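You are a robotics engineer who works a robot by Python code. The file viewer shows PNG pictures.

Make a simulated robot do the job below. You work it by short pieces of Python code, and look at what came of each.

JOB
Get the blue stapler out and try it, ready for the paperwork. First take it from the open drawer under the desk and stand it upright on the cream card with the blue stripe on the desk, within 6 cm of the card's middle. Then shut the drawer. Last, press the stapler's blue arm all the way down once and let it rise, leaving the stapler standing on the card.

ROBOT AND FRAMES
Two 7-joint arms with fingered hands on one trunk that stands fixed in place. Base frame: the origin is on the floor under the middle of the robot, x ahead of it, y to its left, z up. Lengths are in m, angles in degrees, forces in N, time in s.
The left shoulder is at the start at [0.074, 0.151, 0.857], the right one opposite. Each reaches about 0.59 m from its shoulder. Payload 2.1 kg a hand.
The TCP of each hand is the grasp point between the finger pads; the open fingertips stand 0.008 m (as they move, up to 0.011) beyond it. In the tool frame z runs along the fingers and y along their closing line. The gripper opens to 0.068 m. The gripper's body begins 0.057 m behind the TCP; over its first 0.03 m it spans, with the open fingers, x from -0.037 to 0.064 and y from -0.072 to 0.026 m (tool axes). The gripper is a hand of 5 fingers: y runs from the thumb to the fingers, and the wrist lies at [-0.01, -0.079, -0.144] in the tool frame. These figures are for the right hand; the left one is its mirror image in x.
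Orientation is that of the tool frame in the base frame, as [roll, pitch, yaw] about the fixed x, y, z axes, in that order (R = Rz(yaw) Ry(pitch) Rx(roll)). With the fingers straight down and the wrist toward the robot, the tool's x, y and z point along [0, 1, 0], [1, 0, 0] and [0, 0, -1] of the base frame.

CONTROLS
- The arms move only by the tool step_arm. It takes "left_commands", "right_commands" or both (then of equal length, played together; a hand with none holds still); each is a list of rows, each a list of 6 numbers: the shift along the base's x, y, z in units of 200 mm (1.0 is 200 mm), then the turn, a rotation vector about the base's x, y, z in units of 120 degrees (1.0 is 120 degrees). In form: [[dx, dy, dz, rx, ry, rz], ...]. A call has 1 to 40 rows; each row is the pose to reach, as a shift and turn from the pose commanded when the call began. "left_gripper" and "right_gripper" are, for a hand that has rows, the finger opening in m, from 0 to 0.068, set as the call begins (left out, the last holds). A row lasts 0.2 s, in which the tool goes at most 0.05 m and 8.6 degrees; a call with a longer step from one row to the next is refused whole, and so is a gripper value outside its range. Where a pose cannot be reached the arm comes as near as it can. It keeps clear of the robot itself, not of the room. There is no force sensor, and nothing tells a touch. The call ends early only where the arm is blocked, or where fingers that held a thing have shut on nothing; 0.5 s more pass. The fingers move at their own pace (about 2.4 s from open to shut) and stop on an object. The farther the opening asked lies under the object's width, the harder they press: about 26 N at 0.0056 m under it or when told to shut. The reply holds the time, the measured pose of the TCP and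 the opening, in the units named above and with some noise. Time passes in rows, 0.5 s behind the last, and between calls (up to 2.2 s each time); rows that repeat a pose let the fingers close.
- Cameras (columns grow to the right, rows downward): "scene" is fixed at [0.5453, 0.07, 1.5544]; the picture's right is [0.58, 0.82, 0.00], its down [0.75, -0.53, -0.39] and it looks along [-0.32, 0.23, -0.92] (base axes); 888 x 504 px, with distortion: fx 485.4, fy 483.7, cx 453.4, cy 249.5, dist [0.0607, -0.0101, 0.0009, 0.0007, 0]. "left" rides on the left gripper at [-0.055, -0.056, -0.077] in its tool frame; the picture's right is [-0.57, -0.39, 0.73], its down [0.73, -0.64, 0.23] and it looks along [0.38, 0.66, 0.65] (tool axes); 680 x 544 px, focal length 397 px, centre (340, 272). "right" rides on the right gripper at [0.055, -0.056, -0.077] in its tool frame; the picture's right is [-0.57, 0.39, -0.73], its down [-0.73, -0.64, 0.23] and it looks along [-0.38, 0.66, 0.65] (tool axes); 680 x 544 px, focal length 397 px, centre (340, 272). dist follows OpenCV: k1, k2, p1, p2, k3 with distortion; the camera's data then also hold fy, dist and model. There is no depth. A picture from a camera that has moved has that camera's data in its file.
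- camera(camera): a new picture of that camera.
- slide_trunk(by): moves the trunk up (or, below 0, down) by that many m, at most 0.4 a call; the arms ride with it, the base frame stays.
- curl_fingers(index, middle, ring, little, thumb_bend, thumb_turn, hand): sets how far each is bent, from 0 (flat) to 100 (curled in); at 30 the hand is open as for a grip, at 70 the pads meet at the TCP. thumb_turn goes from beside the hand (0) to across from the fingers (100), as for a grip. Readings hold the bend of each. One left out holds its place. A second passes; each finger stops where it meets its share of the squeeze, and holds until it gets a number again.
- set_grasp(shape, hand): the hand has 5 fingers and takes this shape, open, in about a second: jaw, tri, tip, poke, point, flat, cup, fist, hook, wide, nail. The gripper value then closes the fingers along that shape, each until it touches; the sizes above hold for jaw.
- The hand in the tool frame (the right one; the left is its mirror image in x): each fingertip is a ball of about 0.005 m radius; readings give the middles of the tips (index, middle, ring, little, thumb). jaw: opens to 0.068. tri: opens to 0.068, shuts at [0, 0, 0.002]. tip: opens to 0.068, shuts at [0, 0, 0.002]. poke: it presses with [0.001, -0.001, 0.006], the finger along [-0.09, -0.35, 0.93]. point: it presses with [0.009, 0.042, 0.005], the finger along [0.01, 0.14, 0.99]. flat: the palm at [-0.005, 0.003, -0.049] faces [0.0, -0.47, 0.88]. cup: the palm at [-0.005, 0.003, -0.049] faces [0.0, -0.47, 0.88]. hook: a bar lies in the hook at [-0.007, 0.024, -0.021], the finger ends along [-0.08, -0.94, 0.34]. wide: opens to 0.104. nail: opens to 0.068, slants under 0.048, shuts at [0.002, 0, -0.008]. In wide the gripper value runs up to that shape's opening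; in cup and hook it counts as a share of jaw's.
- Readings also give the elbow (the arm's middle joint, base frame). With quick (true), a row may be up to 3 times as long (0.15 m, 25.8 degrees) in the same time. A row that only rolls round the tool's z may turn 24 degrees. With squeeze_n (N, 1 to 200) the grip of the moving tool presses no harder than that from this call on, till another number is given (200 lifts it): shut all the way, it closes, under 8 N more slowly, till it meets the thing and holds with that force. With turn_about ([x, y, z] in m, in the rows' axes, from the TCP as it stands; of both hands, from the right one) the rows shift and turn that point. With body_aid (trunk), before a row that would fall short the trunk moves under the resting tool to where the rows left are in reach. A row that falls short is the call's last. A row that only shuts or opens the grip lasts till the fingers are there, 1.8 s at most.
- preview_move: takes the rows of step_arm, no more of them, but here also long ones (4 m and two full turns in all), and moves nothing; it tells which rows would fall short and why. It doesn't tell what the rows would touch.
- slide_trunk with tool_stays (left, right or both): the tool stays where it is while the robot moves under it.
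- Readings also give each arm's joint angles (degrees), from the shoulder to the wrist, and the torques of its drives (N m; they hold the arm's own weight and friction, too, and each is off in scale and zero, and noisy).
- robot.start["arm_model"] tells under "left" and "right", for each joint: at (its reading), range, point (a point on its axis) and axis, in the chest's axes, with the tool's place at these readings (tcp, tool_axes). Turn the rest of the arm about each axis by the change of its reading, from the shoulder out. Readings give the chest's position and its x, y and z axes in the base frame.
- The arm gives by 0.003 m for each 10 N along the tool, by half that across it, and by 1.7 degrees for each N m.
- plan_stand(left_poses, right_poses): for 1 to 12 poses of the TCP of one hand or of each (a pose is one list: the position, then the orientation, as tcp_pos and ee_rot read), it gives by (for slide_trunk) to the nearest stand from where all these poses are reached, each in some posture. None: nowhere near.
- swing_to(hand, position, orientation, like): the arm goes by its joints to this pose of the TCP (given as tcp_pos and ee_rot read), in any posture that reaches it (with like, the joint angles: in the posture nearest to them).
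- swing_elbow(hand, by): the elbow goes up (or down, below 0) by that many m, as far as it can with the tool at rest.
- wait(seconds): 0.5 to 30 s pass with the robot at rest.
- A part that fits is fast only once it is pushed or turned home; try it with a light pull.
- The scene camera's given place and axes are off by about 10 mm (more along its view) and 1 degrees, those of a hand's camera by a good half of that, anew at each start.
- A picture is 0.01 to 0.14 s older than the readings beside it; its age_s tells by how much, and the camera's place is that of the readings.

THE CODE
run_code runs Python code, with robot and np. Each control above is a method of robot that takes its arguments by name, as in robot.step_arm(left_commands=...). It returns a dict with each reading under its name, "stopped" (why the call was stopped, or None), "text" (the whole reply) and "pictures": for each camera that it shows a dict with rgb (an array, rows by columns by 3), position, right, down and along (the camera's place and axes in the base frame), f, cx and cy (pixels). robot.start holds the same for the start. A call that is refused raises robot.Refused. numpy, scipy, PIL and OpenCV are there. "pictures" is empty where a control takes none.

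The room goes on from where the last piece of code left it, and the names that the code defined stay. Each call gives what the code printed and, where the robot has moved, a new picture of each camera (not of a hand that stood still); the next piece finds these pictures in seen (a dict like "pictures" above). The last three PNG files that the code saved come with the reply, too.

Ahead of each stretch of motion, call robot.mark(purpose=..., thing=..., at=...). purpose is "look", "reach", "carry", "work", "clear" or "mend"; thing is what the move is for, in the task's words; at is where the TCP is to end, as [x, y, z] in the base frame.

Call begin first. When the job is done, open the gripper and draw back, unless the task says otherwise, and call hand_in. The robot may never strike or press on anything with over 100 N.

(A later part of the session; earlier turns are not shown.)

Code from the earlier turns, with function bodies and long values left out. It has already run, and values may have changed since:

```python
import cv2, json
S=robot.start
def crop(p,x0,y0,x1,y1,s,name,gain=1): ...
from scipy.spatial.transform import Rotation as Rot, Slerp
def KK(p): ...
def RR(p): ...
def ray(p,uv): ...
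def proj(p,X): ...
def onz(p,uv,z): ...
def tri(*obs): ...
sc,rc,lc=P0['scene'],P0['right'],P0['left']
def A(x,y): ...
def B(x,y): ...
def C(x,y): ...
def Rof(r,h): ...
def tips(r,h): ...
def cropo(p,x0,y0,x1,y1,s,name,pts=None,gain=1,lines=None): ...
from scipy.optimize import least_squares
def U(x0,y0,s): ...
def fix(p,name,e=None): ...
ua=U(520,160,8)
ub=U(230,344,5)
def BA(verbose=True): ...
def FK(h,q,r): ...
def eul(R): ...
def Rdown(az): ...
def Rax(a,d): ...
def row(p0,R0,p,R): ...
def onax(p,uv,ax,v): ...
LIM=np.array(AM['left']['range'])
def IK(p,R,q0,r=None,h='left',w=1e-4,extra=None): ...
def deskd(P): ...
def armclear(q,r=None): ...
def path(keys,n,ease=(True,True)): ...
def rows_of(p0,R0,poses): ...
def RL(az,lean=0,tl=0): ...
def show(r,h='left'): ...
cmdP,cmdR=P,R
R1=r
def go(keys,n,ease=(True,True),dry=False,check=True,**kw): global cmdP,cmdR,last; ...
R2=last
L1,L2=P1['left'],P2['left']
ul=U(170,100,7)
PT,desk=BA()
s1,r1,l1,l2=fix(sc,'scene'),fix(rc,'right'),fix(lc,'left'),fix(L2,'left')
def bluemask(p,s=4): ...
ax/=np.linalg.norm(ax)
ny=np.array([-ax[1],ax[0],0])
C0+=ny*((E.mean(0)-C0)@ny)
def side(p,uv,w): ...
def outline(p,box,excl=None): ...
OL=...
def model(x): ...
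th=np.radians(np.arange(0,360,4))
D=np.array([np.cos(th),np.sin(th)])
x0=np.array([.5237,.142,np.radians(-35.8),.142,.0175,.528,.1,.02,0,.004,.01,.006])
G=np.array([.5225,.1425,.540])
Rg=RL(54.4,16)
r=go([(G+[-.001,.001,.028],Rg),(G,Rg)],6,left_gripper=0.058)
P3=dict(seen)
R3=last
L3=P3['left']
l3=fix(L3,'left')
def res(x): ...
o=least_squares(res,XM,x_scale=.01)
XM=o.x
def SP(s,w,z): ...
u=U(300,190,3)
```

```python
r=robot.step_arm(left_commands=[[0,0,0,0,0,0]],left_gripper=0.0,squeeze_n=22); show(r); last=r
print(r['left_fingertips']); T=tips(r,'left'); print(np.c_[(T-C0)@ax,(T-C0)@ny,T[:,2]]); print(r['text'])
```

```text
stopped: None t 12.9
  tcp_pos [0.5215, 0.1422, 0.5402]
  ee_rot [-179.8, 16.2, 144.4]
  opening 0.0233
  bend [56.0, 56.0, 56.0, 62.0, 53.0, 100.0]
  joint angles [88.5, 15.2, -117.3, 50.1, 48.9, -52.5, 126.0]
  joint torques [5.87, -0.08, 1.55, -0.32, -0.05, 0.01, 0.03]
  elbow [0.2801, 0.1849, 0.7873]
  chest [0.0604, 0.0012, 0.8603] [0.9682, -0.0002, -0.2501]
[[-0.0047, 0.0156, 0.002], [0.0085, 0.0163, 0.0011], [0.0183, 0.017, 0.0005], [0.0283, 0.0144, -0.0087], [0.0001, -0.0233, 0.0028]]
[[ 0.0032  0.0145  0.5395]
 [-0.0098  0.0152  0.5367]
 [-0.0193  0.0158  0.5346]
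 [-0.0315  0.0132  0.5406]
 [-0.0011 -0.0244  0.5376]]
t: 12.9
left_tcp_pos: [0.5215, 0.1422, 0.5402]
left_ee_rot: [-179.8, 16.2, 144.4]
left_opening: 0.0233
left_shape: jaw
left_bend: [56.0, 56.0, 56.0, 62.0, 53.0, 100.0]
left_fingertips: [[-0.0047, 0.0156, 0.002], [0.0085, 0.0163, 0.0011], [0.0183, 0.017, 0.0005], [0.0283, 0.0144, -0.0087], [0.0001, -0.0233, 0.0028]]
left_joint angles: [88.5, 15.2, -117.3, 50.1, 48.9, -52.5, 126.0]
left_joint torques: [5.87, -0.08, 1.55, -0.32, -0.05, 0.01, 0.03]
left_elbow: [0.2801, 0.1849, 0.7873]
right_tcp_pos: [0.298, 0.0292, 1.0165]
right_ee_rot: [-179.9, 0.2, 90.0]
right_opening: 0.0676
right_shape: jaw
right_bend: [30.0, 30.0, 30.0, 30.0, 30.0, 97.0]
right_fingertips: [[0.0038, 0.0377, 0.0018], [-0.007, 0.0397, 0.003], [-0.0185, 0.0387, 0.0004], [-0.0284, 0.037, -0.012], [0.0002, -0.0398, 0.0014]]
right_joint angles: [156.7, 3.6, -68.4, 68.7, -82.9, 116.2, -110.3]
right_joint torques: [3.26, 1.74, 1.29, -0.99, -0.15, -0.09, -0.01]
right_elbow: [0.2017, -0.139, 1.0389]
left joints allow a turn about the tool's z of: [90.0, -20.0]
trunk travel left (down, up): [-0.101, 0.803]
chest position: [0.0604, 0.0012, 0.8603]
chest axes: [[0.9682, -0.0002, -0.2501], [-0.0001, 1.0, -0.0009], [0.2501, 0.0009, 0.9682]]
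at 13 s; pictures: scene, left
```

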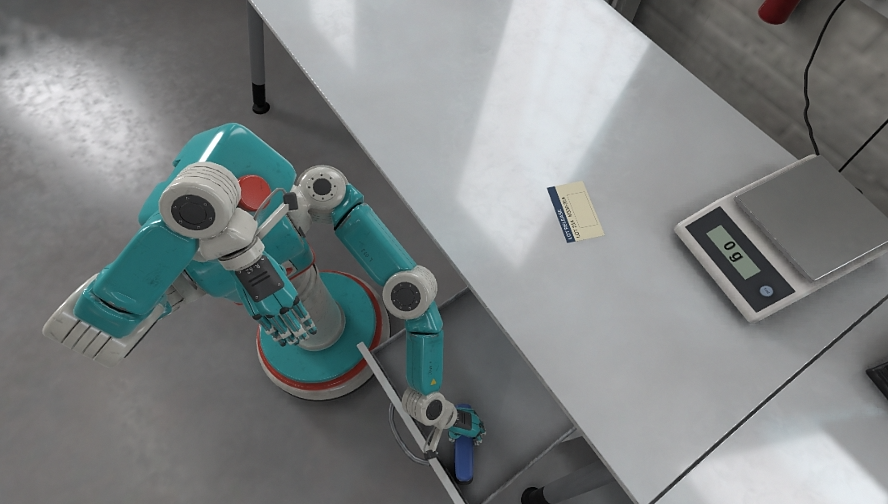

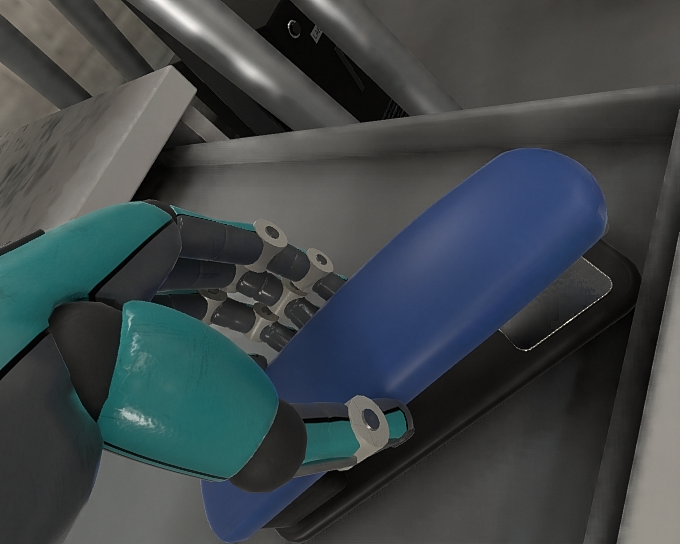

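```python
P4=dict(seen); R4=last
cc=np.array([onz(s1,ua(*q),desk[0]) for q in [(214,222),(500,166),(680,598),(378,665)]]); CARD=cc.mean(0); d=(cc[3]-cc[0]+cc[2]-cc[1]); caz=np.degrees(np.arctan2(d[1],d[0])); print(cc,CARD,caz)
robot.mark(purpose='carry',thing='blue stapler',at=[CARD[0],CARD[1],0.784])
r=go([(G+[-.002,.005,.03],Rg),(G+[-.008,.012,.08],Rg)],7)
print(r['left_fingertips'])
```

```text
[[0.2408 0.5388 0.7403]
 [0.2694 0.6085 0.7403]
 [0.3858 0.5617 0.7403]
 [0.358  0.4909 0.7403]] [0.3135 0.55   0.7403] -22.06755209865825
rows 7 max step 0.0143 0.0
every row is in reach
left fingertips at the last pose, as now bent (base frame): [[0.528, 0.164, 0.618], [0.519, 0.172, 0.616], [0.51, 0.179, 0.615], [0.499, 0.183, 0.62], [0.502, 0.135, 0.618]]
stopped: None t 15.3
  tcp_pos [0.5138, 0.1563, 0.621]
  ee_rot [-179.8, 16.2, 144.4]
  opening 0.0184
  bend [56.0, 57.0, 57.0, 65.0, 53.0, 99.0]
  joint angles [104.2, 28.0, -117.1, 75.7, 52.2, -63.9, 126.5]
  joint torques [7.11, -0.1, 2.59, -0.61, -0.34, 0.0, 0.02]
  elbow [0.2789, 0.229, 0.8474]
  chest [0.0607, 0.0013, 0.8601] [0.9681, -0.0003, -0.2506]
[[-0.0028, 0.016, 0.0031], [0.0083, 0.0164, 0.002], [0.0175, 0.0152, -0.0001], [0.0268, 0.0107, -0.0084], [-0.0004, -0.0235, 0.0018]]
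at 15 s; pictures: scene, left
```

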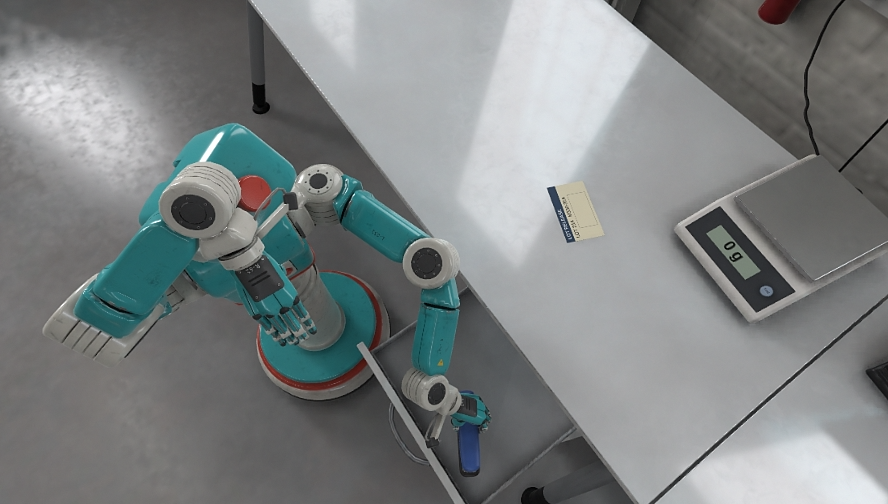

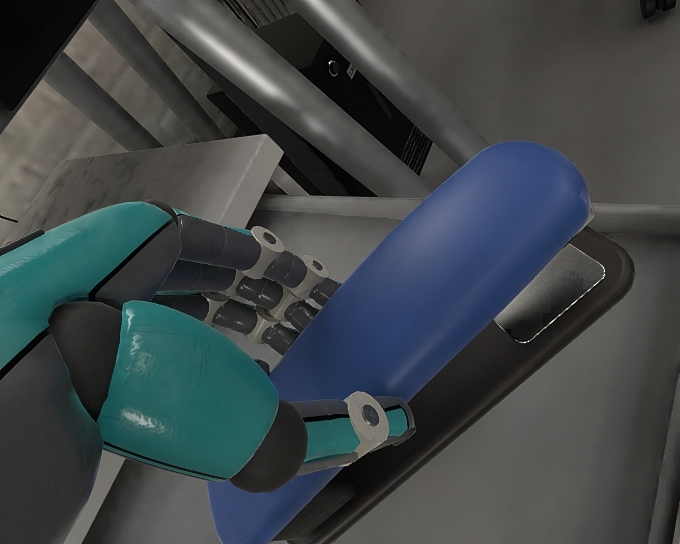

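```python
P5=dict(seen); R5=last
M0=model(XM); MC=np.array([XM[0],XM[1],.538])
def fitpose(obs,t0,rv0=(0,0,0),pts=()):
    def f(x):
        Rm=Rot.from_rotvec(x[3:]).as_matrix(); M=(M0-MC)@Rm.T+x[:3]; e=[]
        for p,ol,sg,sel in obs:
            hi=(ol@D).argmax(0); ok=(ol[hi,1]<540)&(ol[hi,0]<677)&sel(ol[hi])
            e.append((((proj(p,M)@D).max(0)-(ol@D).max(0))/sg)[ok])
        for p,uv,X,sg in pts: e.append((proj(p,Rm@(X-MC)+x[:3])[0]-uv)/sg)
        e.append((x[:3]-t0)/.002); e.append((x[3:]-rv0)/.1)
        return np.concatenate(e)
    o=least_squares(f,np.r_[t0,rv0],x_scale=.01); return o.x,np.sqrt(np.mean(o.fun**2))
AN=[onz(l3,(511,344),.506),onz(l3,(600,281),.506)]
for Pn,Rn,an in ((P3,R3,[(511,344),(600,281)]),(P4,R4,[(525,350),(611,285)]),(P5,R5,[(523,342),(605,272)])):
    l=fix(Pn['left'],'left'); ol=outline(l,(190,130,620,544))
    x,e=fitpose([(l,ol,3,lambda a:a[:,0]>0)],np.array(Rn['left_tcp_pos'])+[0,-.002,-.002],pts=[(l,a,X,1) for a,X in zip(an,AN)])
    print(x[:3]-Rn['left_tcp_pos'],'roll,pitch,yaw',np.degrees([x[3:]@ax,x[3:]@ny,x[5]]),e)
Rp=RL(64,16); PL=np.array([.3135,.552,.785])
for j3 in (-130,-110,-90,-70,-45):
    q,e=IK(PL,Rp,np.array([130,70,j3,60,70,-80,60.]),extra=lambda q,pts:[.01*(q[2]-j3)]); print(j3,q.round(0),round(e,4),FK('left',q,S)[2][3],armclear(q))
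keys=[([.505,.165,.75],RL(52,16)),([.485,.22,.845],RL(52,16)),([.40,.42,.85],RL(58,16)),(PL+[.01,-.015,.045],Rp),(PL+[0,0,.02],Rp)]
go(keys+[(PL,Rp)],26,dry=True)
```

```text
[ 0.0008 -0.0002 -0.0023] roll,pitch,yaw [-1.4201  0.7531  0.3741] 0.8043598213733631
[-0.0007 -0.0029 -0.0041] roll,pitch,yaw [-1.1503  1.0908  1.5027] 0.8535247871700385
[-0.0012 -0.0047 -0.0027] roll,pitch,yaw [-2.8206 -0.2452  5.7148] 0.5808149905771587
-130 [ 170.   93. -129.   59.   68.  -72.   33.] 0.0072 [0.0912 0.3695 0.8566] 0.11657824875575229
-110 [ 149.   93. -110.   60.   69.  -71.   34.] 0.0 [0.0882 0.3697 0.8588] 0.11809673077485727
-90 [127.  93. -90.  60.  71. -69.  35.] 0.0 [0.0868 0.3697 0.8619] 0.12038377570091885
-70 [104.  93. -70.  60.  73. -68.  35.] 0.0 [0.0855 0.3697 0.8652] 0.12230734438720572
-45 [ 75.  94. -45.  60.  77. -66.  36.] 0.0001 [0.0835 0.3695 0.8714] 0.12587440701876734
rows 26 max step 0.037 1.3
every row is in reach
left fingertips at the last pose, as now bent (base frame): [[0.324, 0.565, 0.783], [0.314, 0.57, 0.781], [0.305, 0.574, 0.78], [0.293, 0.574, 0.786], [0.305, 0.531, 0.783]]
at 15 s; pictures: scene
```

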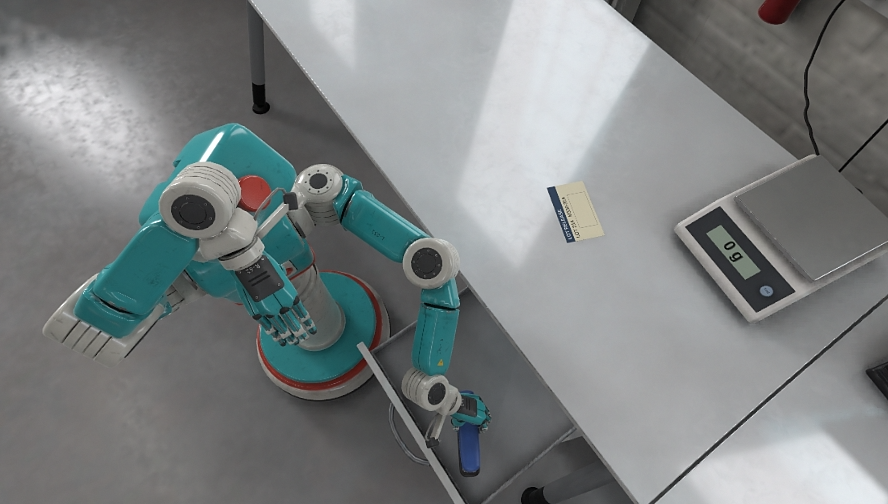

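```python
Rp=RL(62.7,16); PL=np.array([.3145,.554,.785])
robot.mark(purpose='carry',thing='blue stapler',at=PL.tolist())
keys=[([.508,.163,.75],RL(53,16)),([.487,.215,.845],RL(53,16)),([.40,.42,.85],RL(58,16)),(PL+[.01,-.015,.045],Rp),(PL+[0,0,.02],Rp)]
r=go(keys,26)
print(r['left_fingertips'])
```

```text
rows 26 max step 0.0359 1.0
every row is in reach
left fingertips at the last pose, as now bent (base frame): [[0.325, 0.567, 0.803], [0.315, 0.572, 0.801], [0.306, 0.576, 0.8], [0.294, 0.577, 0.806], [0.305, 0.533, 0.803]]
stopped: None t 21.0
  tcp_pos [0.3161, 0.5579, 0.8056]
  ee_rot [-179.6, 15.9, 152.7]
  opening 0.0184
  bend [56.0, 57.0, 57.0, 65.0, 53.0, 100.0]
  joint angles [141.0, 88.5, -98.5, 52.7, 70.6, -73.0, 28.6]
  joint torques [2.58, -4.09, 2.55, 1.2, 0.04, 0.35, 0.07]
  elbow [0.1027, 0.3702, 0.8742]
  chest [0.0589, 0.003, 0.8623] [0.9686, -0.0008, -0.2486]
[[-0.0028, 0.016, 0.0031], [0.0083, 0.0164, 0.002], [0.0175, 0.0152, -0.0001], [0.0268, 0.0107, -0.0084], [-0.0005, -0.0235, 0.0021]]
at 21 s; pictures: scene, left
```

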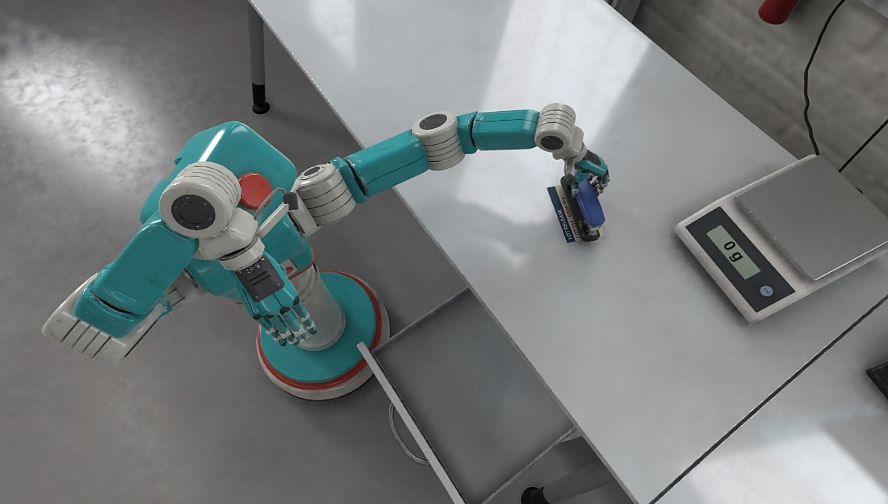

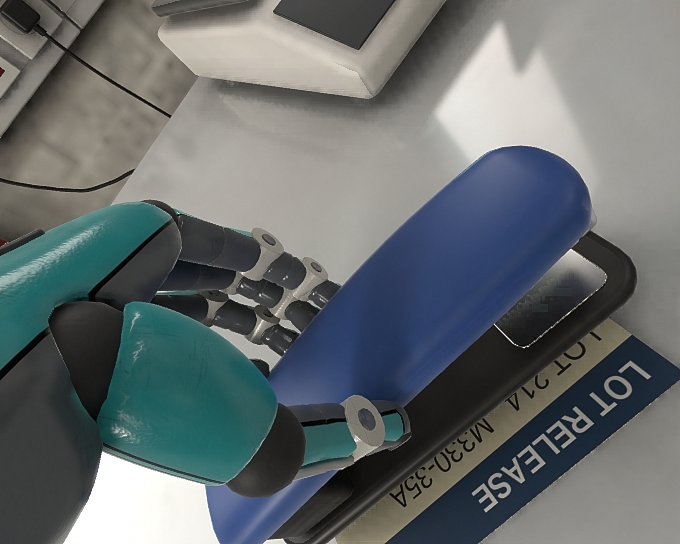

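```python
P6=dict(seen); R6=last; l6=fix(P6['left'],'left')
print(tri((l6,(632,334)),(s1,ua(445,652)),(l1,ub(343,155))),onz(l6,(632,334),.7403),PT['card0b'])
ol=outline(l6,(190,130,600,544)); ol=ol[(ol[:,0]+ol[:,1])<835]
x,e=fitpose([(l6,ol,3,lambda a:a[:,0]>0)],np.array(R6['left_tcp_pos'])+[-.001,-.004,-.003],rv0=(0,0,.24),pts=[(l6,a,X,1) for a,X in zip([(522,346),(607,279)],AN)])
Rm=Rot.from_rotvec(x[3:]).as_matrix(); print(x,e,Rm@ax,Rm@ny,np.degrees(np.arctan2((Rm@ax)[1],(Rm@ax)[0])))
crop(P6['scene'],530,150,630,260,9,'a.png',1.5)
```

```text
(array([0.3645, 0.5068, 0.7403]), array([0.0004, 0.0005, 0.0003])) [0.3644 0.5072 0.7403] [0.3646 0.5066 0.7404]
[ 0.3144  0.5529  0.8021 -0.0463  0.0304  0.2326] 0.6804671366242842 [ 0.9239 -0.3826 -0.004 ] [ 0.3818  0.9226 -0.0551] -22.4935803443727
at 21 s; pictures: a.png
```

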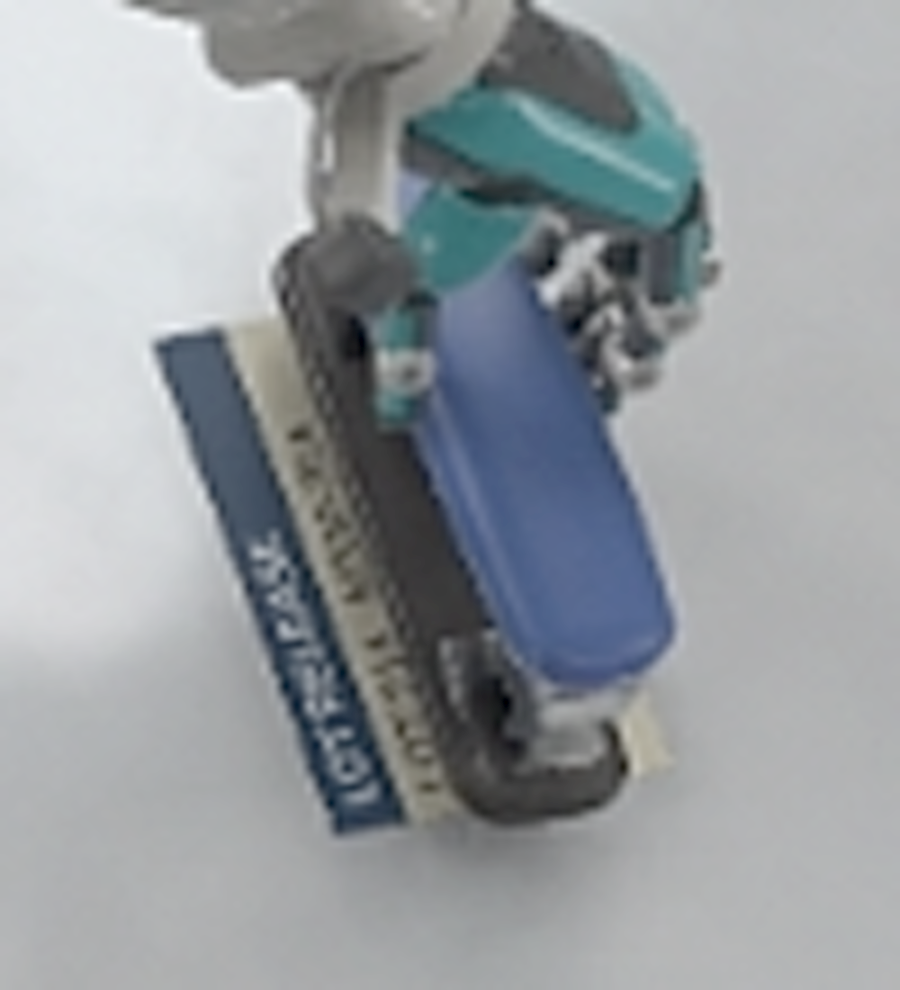

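```python
cax=np.array([np.cos(np.radians(caz)),np.sin(np.radians(caz)),0]); cny=np.array([-cax[1],cax[0],0])
Rp2=Rax(cax,1.8)@Rp; PL=np.array([.3135,.552,.785])
r=go([(PL,Rp2)],5)
print(r['left_fingertips'])
```

```text
rows 5 max step 0.0049 0.4
every row is in reach
left fingertips at the last pose, as now bent (base frame): [[0.324, 0.565, 0.783], [0.315, 0.57, 0.781], [0.306, 0.574, 0.781], [0.293, 0.575, 0.787], [0.303, 0.531, 0.782]]
stopped: None t 22.3
  tcp_pos [0.314, 0.5534, 0.7885]
  ee_rot [178.3, 15.8, 152.2]
  opening 0.0184
  bend [56.0, 57.0, 57.0, 64.0, 53.0, 100.0]
  joint angles [138.3, 93.7, -99.8, 61.3, 69.8, -68.9, 33.0]
  joint torques [-0.1, -1.29, 0.42, -0.09, 0.03, -0.57, -0.05]
  elbow [0.0876, 0.3706, 0.8572]
  chest [0.0585, 0.0006, 0.8611] [0.9687, -0.0006, -0.2484]
[[-0.0028, 0.016, 0.0031], [0.0083, 0.0164, 0.002], [0.0175, 0.0152, -0.0001], [0.0266, 0.0122, -0.0094], [-0.0005, -0.0235, 0.0021]]
at 22 s; pictures: scene, left
```

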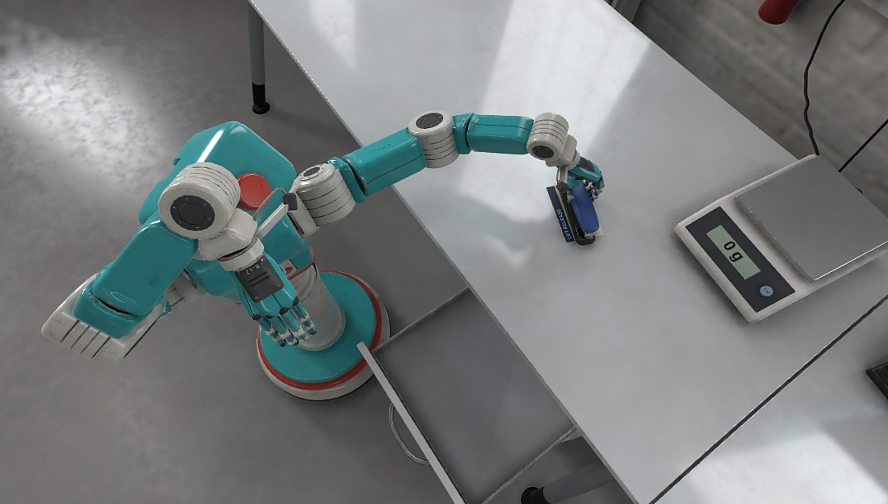

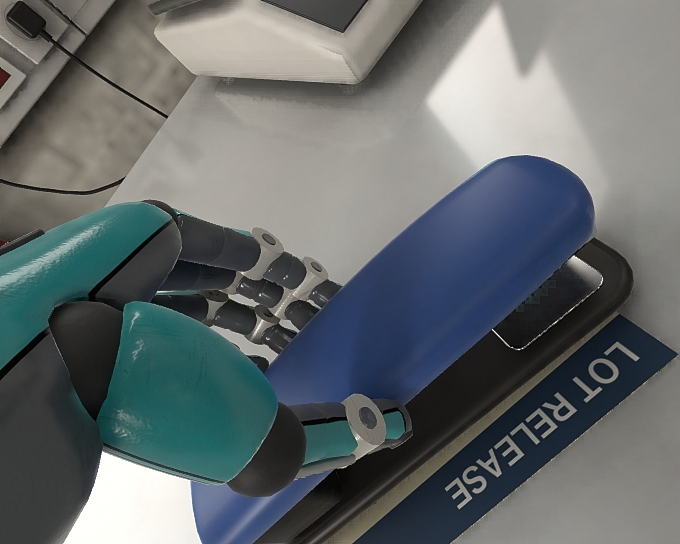

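```python
P7=dict(seen); R7=last
robot.mark(purpose='clear',thing='blue stapler',at=[.33,.52,.86])
r=robot.step_arm(left_commands=[[0,0,0,0,0,0]],left_gripper=0.058); show(r); R7b=r
if r['left_opening']>0.05:
    r=go([(PL+[0,-.003,.04],Rp),([.33,.52,.86],RL(58,14))],6)
```

```text
stopped: None t 24.3
  tcp_pos [0.3144, 0.5519, 0.7858]
  ee_rot [178.3, 15.9, 152.3]
  opening 0.0593
  bend [35.0, 36.0, 36.0, 37.0, 35.0, 98.0]
  joint angles [138.1, 93.9, -100.0, 61.8, 69.8, -68.8, 33.6]
  joint torques [1.87, -3.68, 2.41, 0.95, -0.03, 0.17, 0.04]
  elbow [0.0871, 0.3675, 0.8573]
  chest [0.0584, 0.0016, 0.8616] [0.9687, -0.0007, -0.2483]
rows 6 max step 0.0194 1.9
every row is in reach
left fingertips at the last pose, as now bent (base frame): [[0.352, 0.546, 0.858], [0.341, 0.552, 0.856], [0.332, 0.559, 0.855], [0.323, 0.565, 0.863], [0.312, 0.49, 0.858]]
stopped: None t 25.9
  tcp_pos [0.3317, 0.5201, 0.8618]
  ee_rot [-179.9, 13.9, 148.1]
  opening 0.0593
  bend [35.0, 36.0, 36.0, 37.0, 35.0, 98.0]
  joint angles [144.3, 82.3, -90.4, 56.6, 65.0, -86.1, 29.1]
  joint torques [1.98, -3.84, 1.71, 0.62, 0.08, 0.3, 0.0]
  elbow [0.1135, 0.3647, 0.8931]
  chest [0.0586, 0.0015, 0.8616] [0.9686, -0.0006, -0.2485]
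at 26 s; pictures: scene, left
```

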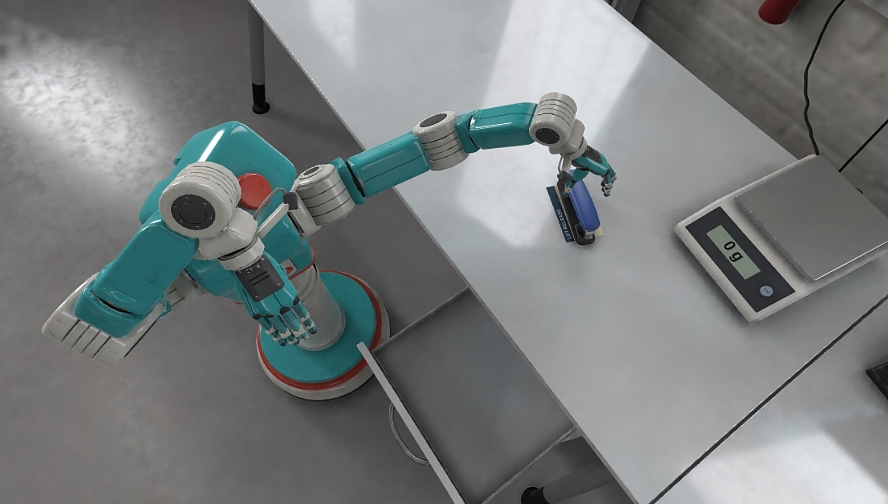

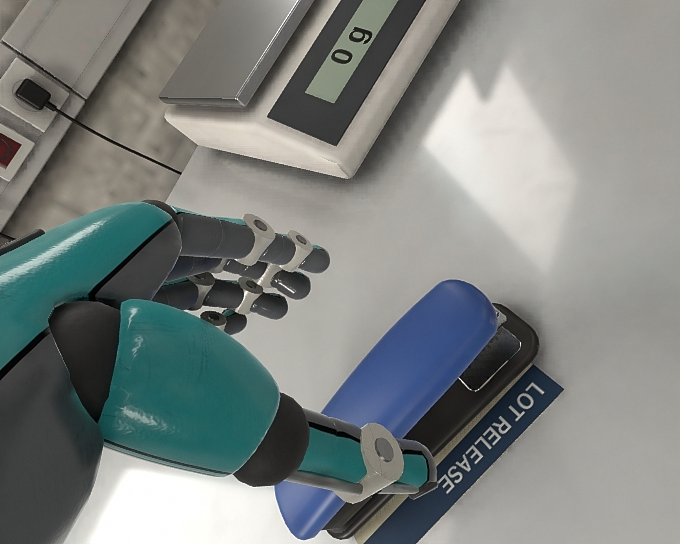

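```python
P8=dict(seen); R8=last; s8=fix(P8['scene'],'scene'); l8=fix(P8['left'],'left')
print('front',[onz(s1,A(*q),0.529) for q in [(68,298),(92,286),(462,935),(500,935)]])
print('panel edge low',onax(l1,C(445,80),0,.658))
print('pedestal side front',[onax(l2,ul(*q),0,.660) for q in [(572,362),(788,595)]],[onax(l3,q,0,.660) for q in [(190,107),(228,141)]])
print('handle', [tri((l1,C(975,40)),(r1,B(*q))) for q in [(515,690),(470,750),(430,790)]])
def sim(q,poses,r=None,sub=3,p_start=None):
    r=r or R8; q=np.array(q,float); out=[]
    for p,R in poses:
        for it in range(6):
            P,Rq,pts=FK('left',q,r); J=np.zeros((6,7))
            for i in range(7):
                dq=q.copy(); dq[i]+=.1; P2_,R2_,_=FK('left',dq,r); J[:,i]=np.r_[P2_-P,Rot.from_matrix(R2_@Rq.T).as_rotvec()*.2]/.1
            e=np.r_[p-P-np.array([.004,.002,-.001]),Rot.from_matrix(R@Rq.T).as_rotvec()*.2]
            d=J.T@np.linalg.solve(J@J.T+1e-8*np.eye(6),e)
            bad=((q<=LIM[:,0]+.01)&(d<0))|((q>=LIM[:,1]-.01)&(d>0)); J[:,bad]=0
            d=J.T@np.linalg.solve(J@J.T+1e-8*np.eye(6),e)
            q=np.clip(q+d*(.5 if it<2 else 1),LIM[:,0],LIM[:,1])
        out.append(q.copy())
    return out
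print(sim(R1['left_joint angles'],path([(np.array(R1['left_tcp_pos']),Rof(R1,'left')),([.505,.175,.80],RL(40,17)),([.52,.145,.70],RL(50,20)),([.516,.150,.60],RL(54.4,20))],12))[-1],R2['left_joint angles'])
print(sim(R5['left_joint angles'],path([(np.array(R5['left_tcp_pos']),Rof(R5,'left'))]+keys,26))[-1],R6['left_joint angles'])
TIP=np.array([.007,.072,-.013]); WR=np.array([.01,-.079,-.144])
def bytip(p,R): return (np.array(p)-R@TIP,R)
app=[([.42,.30,.86],RL(45,10)),([.44,.10,.76],RL(45,5)),bytip([.35,.02,.60],RL(60,0)),bytip([.32,.025,.508],RL(70,0))]
push=[bytip([.32,.062,.508],RL(72,0,-2)),bytip([.32,.21,.508],RL(85,0,-16)),bytip([.32,.36,.508],RL(95,0,-30))]
poses=path([(cmdP,cmdR)]+app,20)+path([app[-1]]+push,14)
for (p,R),q in zip(poses,sim(R8['left_joint angles'],poses)):
    pts=FK('left',q,R8)[2]; print(p.round(3),q.round(0),'elb',pts[3].round(3),'wr',pts[5].round(3),round(armclear(q),3))
print(robot.preview_move(left_commands=rows_of(cmdP,cmdR,poses))['text'])
```

```text
front [array([0.2329, 0.0654, 0.529 ]), array([0.2348, 0.0792, 0.529 ]), array([0.5996, 0.063 , 0.529 ]), array([0.61  , 0.0775, 0.529 ])]
panel edge low [0.658  0.0782 0.4912]
pedestal side front [array([0.66  , 0.3802, 0.5221]), array([0.66  , 0.3805, 0.4761])] [array([0.66  , 0.3842, 0.5239]), array([0.66  , 0.3836, 0.4843])]
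handle [(array([0.492 , 0.0425, 0.508 ]), array([0.0012, 0.0012])), (array([0.4705, 0.0453, 0.5227]), array([0.0129, 0.0129])), (array([0.4512, 0.0509, 0.5412]), array([0.0202, 0.0202]))]
[ 100.2587   26.4095 -118.47     73.3949   47.3452  -59.399   132.9678] [100.5, 27.1, -118.4, 74.2, 47.1, -59.3, 133.0]
[ 149.7583   89.8262 -107.2298   55.2369   69.9676  -73.2887   29.7983] [141.0, 88.5, -98.5, 52.7, 70.6, -73.0, 28.6]
[0.334 0.513 0.86 ] [144.  83. -91.  60.  66. -86.  31.] elb [0.114 0.364 0.889] wr [0.25  0.467 0.998] 0.136
[0.346 0.491 0.86 ] [142.  84. -91.  67.  66. -88.  37.] elb [0.113 0.365 0.887] wr [0.262 0.447 0.998] 0.135
[0.364 0.457 0.86 ] [141.  83. -92.  75.  68. -89.  44.] elb [0.117 0.364 0.888] wr [0.279 0.415 0.999] 0.135
[0.384 0.415 0.86 ] [139.  80. -93.  83.  69. -90.  53.] elb [0.127 0.361 0.892] wr [0.299 0.376 0.999] 0.138
[0.402 0.369 0.86 ] [138.  75. -94.  89.  70. -91.  61.] elb [0.142 0.355 0.9  ] wr [0.317 0.332 1.   ] 0.143
[0.416 0.323 0.86 ] [137.  70. -94.  94.  71. -93.  68.] elb [0.159 0.347 0.909] wr [0.331 0.288 1.001] 0.149
[0.424 0.276 0.858] [136.  63. -94.  98.  72. -95.  77.] elb [0.178 0.334 0.918] wr [0.34  0.242 0.999] 0.155
[0.43  0.228 0.842] [133.  56. -95. 102.  72. -97.  88.] elb [0.201 0.318 0.924] wr [0.349 0.192 0.984] 0.16
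[0.435 0.181 0.817] [129.  48. -97. 104.  71. -97.  99.] elb [0.226 0.295 0.925] wr [0.356 0.142 0.959] 0.165
[0.439 0.136 0.787] [125.  38. -99. 103.  70. -97. 108.] elb [0.251 0.266 0.92 ] wr [0.361 0.096 0.93 ] 0.169
[0.44  0.097 0.758] [ 121.   29. -100.  100.   68.  -97.  115.] elb [0.27  0.235 0.91 ] wr [0.364 0.055 0.901] 0.173
[0.428 0.059 0.729] [ 116.   20. -101.   98.   68. -100.  125.] elb [0.285 0.2   0.898] wr [0.357 0.012 0.873] 0.179
[0.403 0.021 0.698] [ 112.   10. -102.   96.   69. -103.  137.] elb [0.293 0.163 0.88 ] wr [ 0.336 -0.032  0.842] 0.182
[ 0.37  -0.013  0.664] [ 106.    0. -104.   93.   69. -106.  147.] elb [0.293 0.127 0.857] wr [ 0.308 -0.07   0.808] 0.182
[ 0.34  -0.037  0.627] [  99.   -8. -107.   89.   69. -107.  155.] elb [0.286 0.096 0.83 ] wr [ 0.283 -0.098  0.771] 0.182
[ 0.321 -0.046  0.59 ] [  92.  -13. -111.   83.   67. -106.  160.] elb [0.276 0.079 0.804] wr [ 0.268 -0.111  0.734] 0.182
[ 0.311 -0.046  0.554] [  85.  -15. -115.   76.   65. -103.  163.] elb [0.265 0.071 0.781] wr [ 0.264 -0.115  0.698] 0.182
[ 0.306 -0.046  0.522] [  79.  -18. -118.   67.   63.  -99.  164.] elb [0.252 0.063 0.762] wr [ 0.262 -0.117  0.667] 0.182
[ 0.303 -0.045  0.502] [  75.  -20. -120.   60.   62.  -97.  163.] elb [0.242 0.056 0.75 ] wr [ 0.262 -0.118  0.647] 0.182
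[ 0.302 -0.045  0.495] [  74.  -20. -120.   57.   61.  -96.  163.] elb [0.237 0.054 0.746] wr [ 0.262 -0.118  0.64 ] 0.182
[ 0.302 -0.038  0.495] [  74.  -19. -121.   60.   61.  -96.  164.] elb [0.241 0.059 0.746] wr [ 0.262 -0.112  0.639] 0.182
[ 0.304 -0.019  0.493] [  75.  -15. -121.   65.   61.  -97.  166.] elb [0.248 0.074 0.746] wr [ 0.264 -0.096  0.636] 0.181
[0.306 0.01  0.491] [  76.  -10. -122.   70.   61.  -98.  169.] elb [0.255 0.093 0.746] wr [ 0.268 -0.074  0.63 ] 0.178
[0.31  0.041 0.488] [  77.   -5. -123.   73.   61.  -98.  171.] elb [0.259 0.11  0.745] wr [ 0.274 -0.051  0.623] 0.171
[0.313 0.072 0.484] [  77.   -1. -125.   74.   61.  -99.  172.] elb [0.261 0.127 0.744] wr [ 0.281 -0.028  0.614] 0.161
[0.317 0.103 0.48 ] [  76.    4. -125.   75.   59.  -99.  172.] elb [0.261 0.144 0.741] wr [ 0.288 -0.005  0.605] 0.146
[0.32  0.134 0.477] [  76.    8. -126.   74.   58.  -99.  172.] elb [0.26  0.159 0.74 ] wr [0.295 0.019 0.596] 0.131
[0.323 0.165 0.474] [  76.   11. -128.   73.   57.  -98.  171.] elb [0.259 0.172 0.739] wr [0.302 0.044 0.587] 0.118
[0.325 0.196 0.471] [  75.   14. -129.   70.   57.  -97.  170.] elb [0.256 0.184 0.738] wr [0.308 0.07  0.578] 0.106
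[0.328 0.227 0.468] [  74.   17. -131.   67.   56.  -95.  168.] elb [0.253 0.194 0.736] wr [0.315 0.096 0.57 ] 0.096
[0.329 0.257 0.465] [  73.   18. -132.   62.   56.  -93.  166.] elb [0.249 0.201 0.733] wr [0.321 0.121 0.561] 0.089
[0.331 0.282 0.463] [  72.   19. -133.   56.   55.  -90.  163.] elb [0.244 0.205 0.729] wr [0.326 0.143 0.553] 0.085
[0.332 0.299 0.461] [  70.   20. -133.   52.   55.  -89.  161.] elb [0.241 0.206 0.725] wr [0.329 0.157 0.548] 0.084
[0.332 0.305 0.461] [  70.   20. -133.   50.   55.  -88.  161.] elb [0.239 0.206 0.723] wr [0.33  0.162 0.547] 0.084
rows 34 max step 0.0579 4.1
every row is in reach
left fingertips at the last pose, as now bent (base frame): [[0.333, 0.336, 0.475], [0.321, 0.334, 0.475], [0.31, 0.333, 0.478], [0.302, 0.327, 0.486], [0.334, 0.276, 0.441]]
at 26 s; pictures: scene
```

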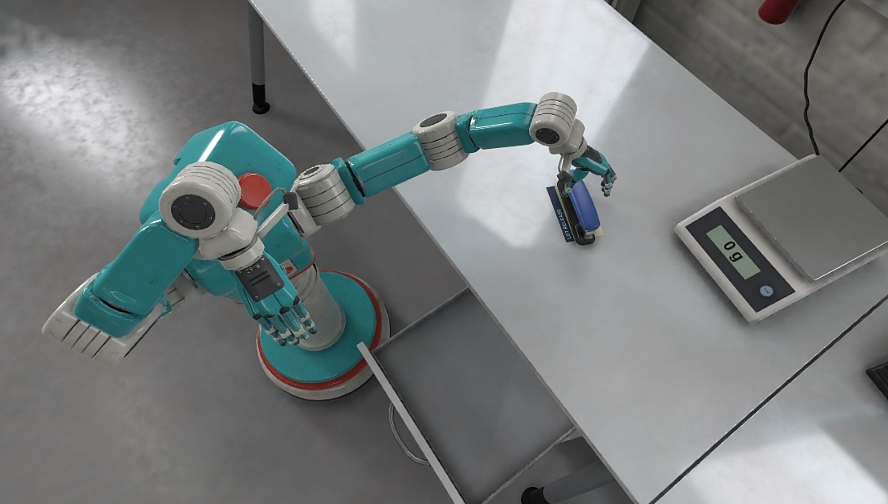

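```python
Rs0=RL(62,0); pre=bytip([.322,.035,.509],Rs0)
robot.mark(purpose='reach',thing='drawer',at=pre[0].tolist())
r=robot.set_grasp(shape='flat',hand='left'); print(r['left_fingertips'],r['left_bend'])
FT=np.array(r['left_fingertips']); TIP=FT[1].copy()
pre=bytip([.325,.035,.509],Rs0)
app=[([.41,.30,.855],RL(48,10)),([.42,.10,.75],RL(48,5)),bytip([.35,.035,.60],RL(58,0)),pre]
push=[bytip([.325,.06,.509],RL(63,0,-2)),bytip([.325,.21,.509],RL(73,0,-16)),bytip([.325,.36,.509],RL(84,0,-30))]
poses=path([(cmdP,cmdR)]+app,24)+path([app[-1]]+push,14)
Q=np.array(sim(r['left_joint angles'],poses)); cl=[armclear(q) for q in Q]; print(Q.min(0),Q.max(0),min(cl))
print('tip to desk',min(deskd(p+FT@R.T).min() for p,R in poses))
pv=robot.preview_move(left_commands=rows_of(cmdP,cmdR,poses))['text']; print(pv)
if 'every row' in pv and min(cl)>.07: r=go(app,24); print(tips(r,'left'))
```

```text
[[-0.0066, 0.0611, -0.0154], [0.0066, 0.0667, -0.0093], [0.0209, 0.0604, -0.0134], [0.0344, 0.0492, -0.0221], [-0.0317, 0.0354, -0.0294]] [3.0, 3.0, 4.0, 3.0, 33.0, 11.0]
[  73.6458  -13.4938 -137.1492   59.3984   45.1368 -107.1811   30.8663] [143.7059  83.9386 -90.6688 110.2594  72.1678 -86.3316 171.9922] 0.059510160263768846
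tip to desk 0.09412495534042149
rows 38 max step 0.0455 3.4
every row is in reach
left fingertips at the last pose, as now bent (base frame): [[0.338, 0.351, 0.51], [0.325, 0.36, 0.509], [0.31, 0.355, 0.509], [0.294, 0.341, 0.511], [0.359, 0.318, 0.512]]
at 27 s; pictures: scene, left
```

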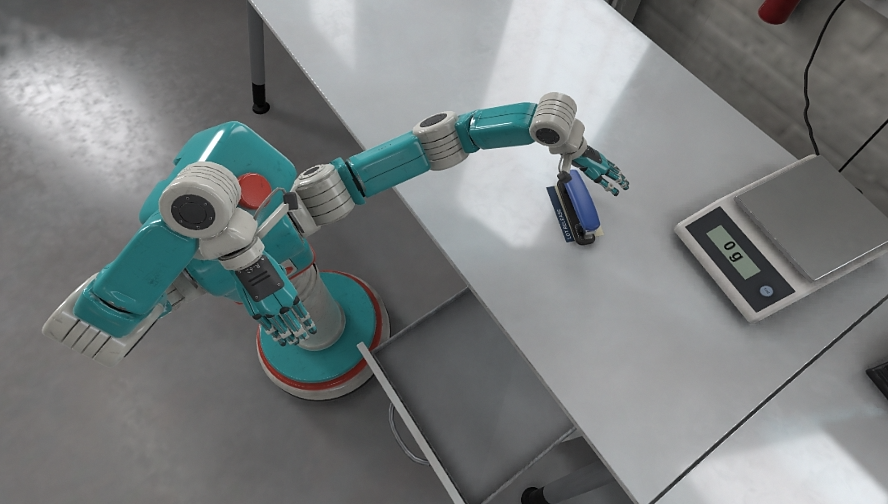

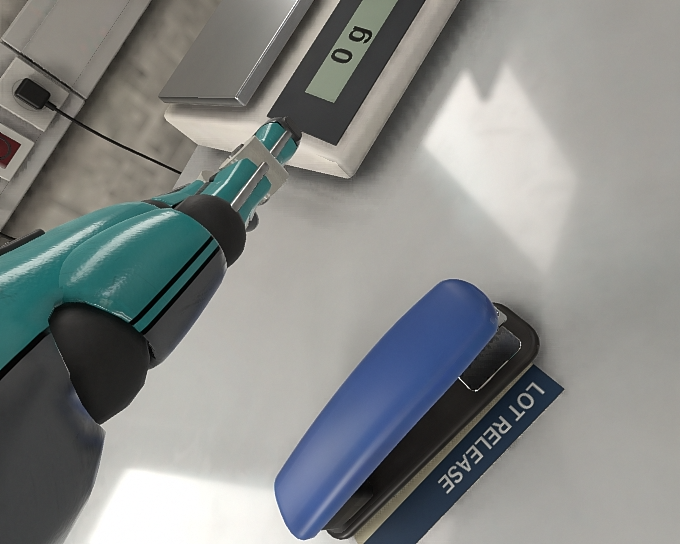

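```python
P9=dict(seen); R9=r
pre=bytip([.32,.035,.509],RL(64,0,-6))
app=[([.41,.30,.855],RL(48,10)),([.42,.10,.75],RL(48,5)),bytip([.35,.035,.60],RL(58,0,-4)),pre]
push=[bytip([.32,.06,.509],RL(66,0,-8)),bytip([.32,.21,.509],RL(82,0,-22)),bytip([.32,.358,.509],RL(96,0,-30))]
poses=path([(cmdP,cmdR)]+app,24)+path([app[-1]]+push,14)
Q=np.array(sim(R9['left_joint angles'],poses)); cl=[armclear(q) for q in Q]; print(Q.min(0),Q.max(0),min(cl))
pv=robot.preview_move(left_commands=rows_of(cmdP,cmdR,poses))['text']; print(pv)
robot.mark(purpose='reach',thing='drawer',at=pre[0].tolist())
if 'every row' in pv and min(cl)>.075: r=go(app,24); print(tips(r,'left'))
```

```text
[  71.6043  -19.0318 -133.3296   52.6756   55.6878 -108.8675   30.8769] [143.704   83.9333 -90.6699 110.1726  72.1754 -86.3342 171.9905] 0.07902333737537989
rows 38 max step 0.0456 4.1
every row is in reach
left fingertips at the last pose, as now bent (base frame): [[0.334, 0.352, 0.51], [0.32, 0.358, 0.509], [0.306, 0.35, 0.509], [0.294, 0.333, 0.511], [0.362, 0.324, 0.512]]
rows 24 max step 0.0456 2.2
every row is in reach
left fingertips at the last pose, as now bent (base frame): [[0.33, 0.024, 0.513], [0.32, 0.036, 0.509], [0.304, 0.036, 0.512], [0.286, 0.03, 0.52], [0.34, -0.012, 0.527]]
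stopped: None t 32.8
  tcp_pos [0.2991, -0.0261, 0.4925]
  ee_rot [173.8, -0.1, 153.9]
  opening 0.0636
  bend [1.0, 0.0, 0.0, 0.0, 70.0, 0.0]
  joint angles [59.6, -12.7, -103.1, 63.2, 30.0, -109.9, 151.6]
  joint torques [4.09, -1.55, 1.55, 1.16, -0.05, -0.29, 0.05]
  elbow [0.2202, 0.0789, 0.7096]
  chest [0.0597, -0.0009, 0.8615] [0.9686, 0.0001, -0.2487]
[[ 0.3328  0.0252  0.5154]
 [ 0.323   0.0383  0.5131]
 [ 0.3073  0.0396  0.516 ]
 [ 0.2871  0.0323  0.5216]
 [ 0.3383 -0.0076  0.5274]]
at 33 s; pictures: scene, left
```

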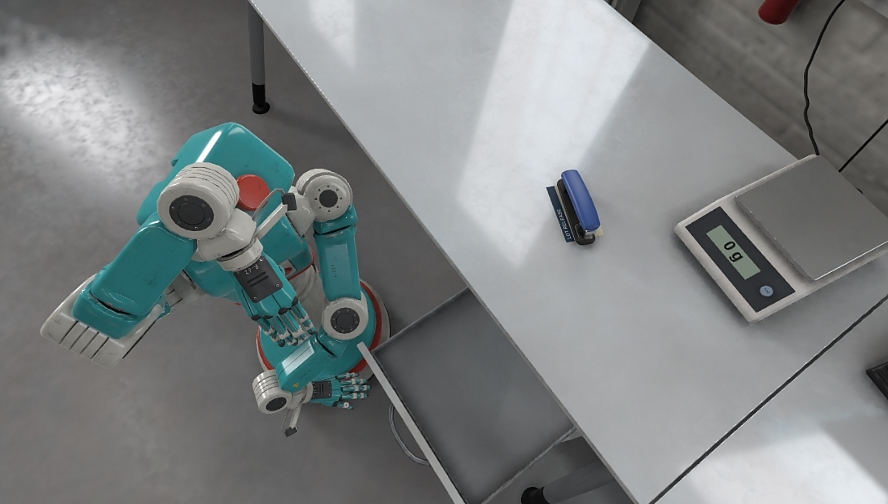

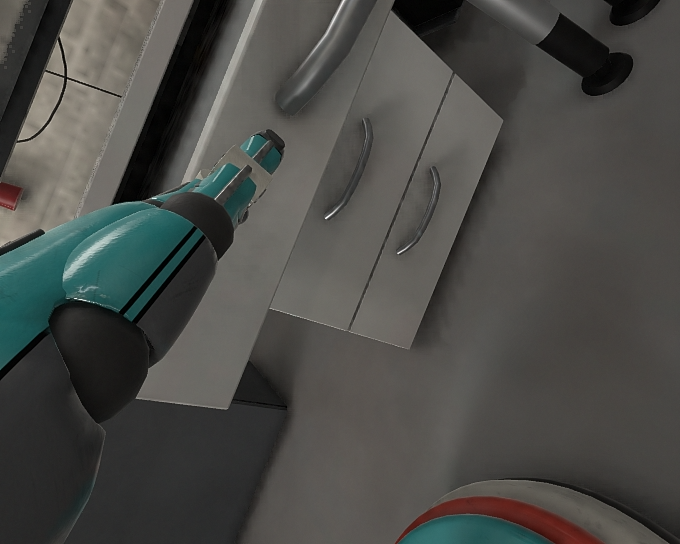

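```python
P10=dict(seen); R10=last; l10=fix(P10['left'],'left')
print('panel bottom',[onax(l10,q,1,.064) for q in [(229,408),(270,308),(391,10)]],'top',[onax(l10,q,1,.064) for q in [(196,170),(264,2)]],'handle root',onax(l10,(288,102),1,.062))
print('lower drawers',[onax(l10,q,0,.233) for q in [(272,309),(350,330),(410,348)]],[onax(l10,q,0,.660) for q in [(393,12),(454,73),(503,121)]])
push=[bytip([.318,.06,.500],RL(66,0,-8)),bytip([.32,.21,.498],RL(82,0,-22)),bytip([.32,.356,.498],RL(96,0,-30))]
poses=path([(cmdP,cmdR)]+push,16)
for (p,R),q in zip(poses,sim(R10['left_joint angles'],poses,R10)):
    pts=FK('left',q,R10)[2]; print((p+R@TIP).round(3),q.round(0),'elb',pts[3].round(3),'wr',pts[5].round(3),round(armclear(q),3))
print(robot.preview_move(left_commands=rows_of(cmdP,cmdR,poses))['text'])
```

```text
panel bottom [array([0.2346, 0.064 , 0.4731]), array([0.2876, 0.064 , 0.4731]), array([0.4437, 0.064 , 0.4735])] top [array([0.3335, 0.064 , 0.5281]), array([0.4073, 0.064 , 0.5282])] handle root [0.3774 0.062  0.504 ]
lower drawers [array([0.233 , 0.3657, 0.3159]), array([0.233 , 0.3838, 0.1637]), array([0.233 , 0.3841, 0.0199])] [array([0.66  , 0.3656, 0.3166]), array([0.66  , 0.3674, 0.1801]), array([0.66  , 0.3674, 0.0399])]
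[0.32  0.04  0.507] [  59.  -12. -103.   65.   30. -110.  153.] elb [0.219 0.08  0.705] wr [ 0.243 -0.105  0.625] 0.175
[0.319 0.053 0.502] [  59.  -10. -104.   65.   29. -110.  154.] elb [0.219 0.088 0.702] wr [ 0.244 -0.095  0.617] 0.173
[0.317 0.073 0.499] [  58.   -6. -104.   67.   29. -111.  155.] elb [0.22  0.1   0.699] wr [ 0.247 -0.08   0.609] 0.168
[0.316 0.098 0.497] [  58.   -3. -104.   68.   29. -112.  156.] elb [0.221 0.114 0.697] wr [ 0.252 -0.063  0.601] 0.161
[0.317 0.124 0.497] [  58.    1. -104.   69.   29. -112.  157.] elb [0.223 0.128 0.695] wr [ 0.259 -0.044  0.593] 0.153
[0.318 0.149 0.497] [  58.    5. -104.   69.   29. -112.  158.] elb [0.224 0.141 0.695] wr [ 0.267 -0.024  0.586] 0.145
[0.319 0.175 0.497] [  58.    8. -105.   69.   29. -112.  159.] elb [0.224 0.154 0.696] wr [ 0.276 -0.004  0.579] 0.134
[0.32  0.2   0.498] [  59.   11. -105.   68.   29. -111.  159.] elb [0.224 0.165 0.696] wr [0.284 0.016 0.572] 0.123
[0.32  0.225 0.498] [  59.   14. -104.   67.   29. -110.  159.] elb [0.224 0.177 0.698] wr [0.292 0.038 0.566] 0.111
[0.32  0.25  0.497] [  59.   17. -104.   65.   29. -108.  158.] elb [0.223 0.188 0.7  ] wr [0.3   0.06  0.561] 0.1
[0.321 0.275 0.497] [  59.   19. -104.   63.   30. -105.  157.] elb [0.222 0.198 0.701] wr [0.307 0.083 0.557] 0.09
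[0.321 0.3   0.497] [  59.   21. -104.   59.   30. -103.  156.] elb [0.221 0.205 0.703] wr [0.315 0.107 0.552] 0.083
[0.32  0.322 0.497] [  59.   23. -104.   55.   30. -100.  154.] elb [0.22  0.21  0.703] wr [0.322 0.128 0.548] 0.078
[0.32  0.34  0.498] [  59.   23. -104.   50.   30.  -97.  153.] elb [0.219 0.212 0.703] wr [0.328 0.146 0.545] 0.077
[0.32  0.352 0.498] [  58.   23. -104.   47.   31.  -95.  152.] elb [0.218 0.212 0.703] wr [0.332 0.157 0.543] 0.077
[0.32  0.356 0.498] [  58.   23. -104.   46.   31.  -95.  151.] elb [0.218 0.211 0.703] wr [0.333 0.161 0.543] 0.077
rows 16 max step 0.0267 3.6
every row is in reach
left fingertips at the last pose, as now bent (base frame): [[0.335, 0.351, 0.502], [0.319, 0.357, 0.503], [0.306, 0.349, 0.502], [0.293, 0.331, 0.502], [0.357, 0.323, 0.502]]
at 33 s; pictures: scene
```

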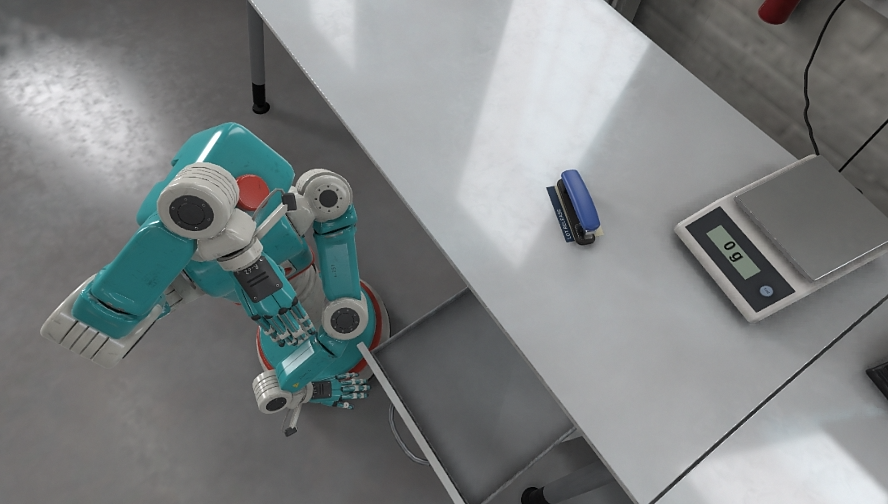

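```python
FT=np.array(R10['left_fingertips']); TIP=FT[1].copy(); print(FT)
push=[bytip([.318,.06,.503],RL(66,0,-8)),bytip([.32,.21,.502],RL(82,0,-22)),bytip([.32,.354,.502],RL(96,0,-30))]
robot.mark(purpose='work',thing='drawer',at=bytip([.32,.362,.502],RL(96,0,-30))[0].tolist())
r=go(push,20); print(tips(r,'left'))
```

```text
[[-0.0077  0.063  -0.0162]
 [ 0.0069  0.0702 -0.0131]
 [ 0.0216  0.0648 -0.0166]
 [ 0.0365  0.05   -0.0238]
 [-0.027   0.0374 -0.0311]]
rows 20 max step 0.0214 2.8
every row is in reach
left fingertips at the last pose, as now bent (base frame): [[0.336, 0.348, 0.501], [0.32, 0.354, 0.502], [0.307, 0.346, 0.501], [0.294, 0.328, 0.501], [0.358, 0.32, 0.501]]
stopped: None t 38.0
  tcp_pos [0.3332, 0.3, 0.4566]
  ee_rot [150.3, 0.1, -174.2]
  opening 0.0636
  bend [1.0, 0.0, 0.0, 0.0, 70.0, 0.0]
  joint angles [53.2, 22.8, -88.1, 44.8, 17.2, -96.9, 145.9]
  joint torques [4.67, 1.07, 1.02, 0.3, -0.18, -0.23, -0.01]
  elbow [0.2063, 0.2124, 0.696]
  chest [0.0587, 0.0, 0.8613] [0.9685, -0.0003, -0.2489]
[[0.3361 0.3472 0.5019]
 [0.3207 0.3535 0.5027]
 [0.3064 0.3451 0.5022]
 [0.2936 0.3278 0.502 ]
 [0.3583 0.3197 0.5022]]
at 38 s; pictures: scene, left
```

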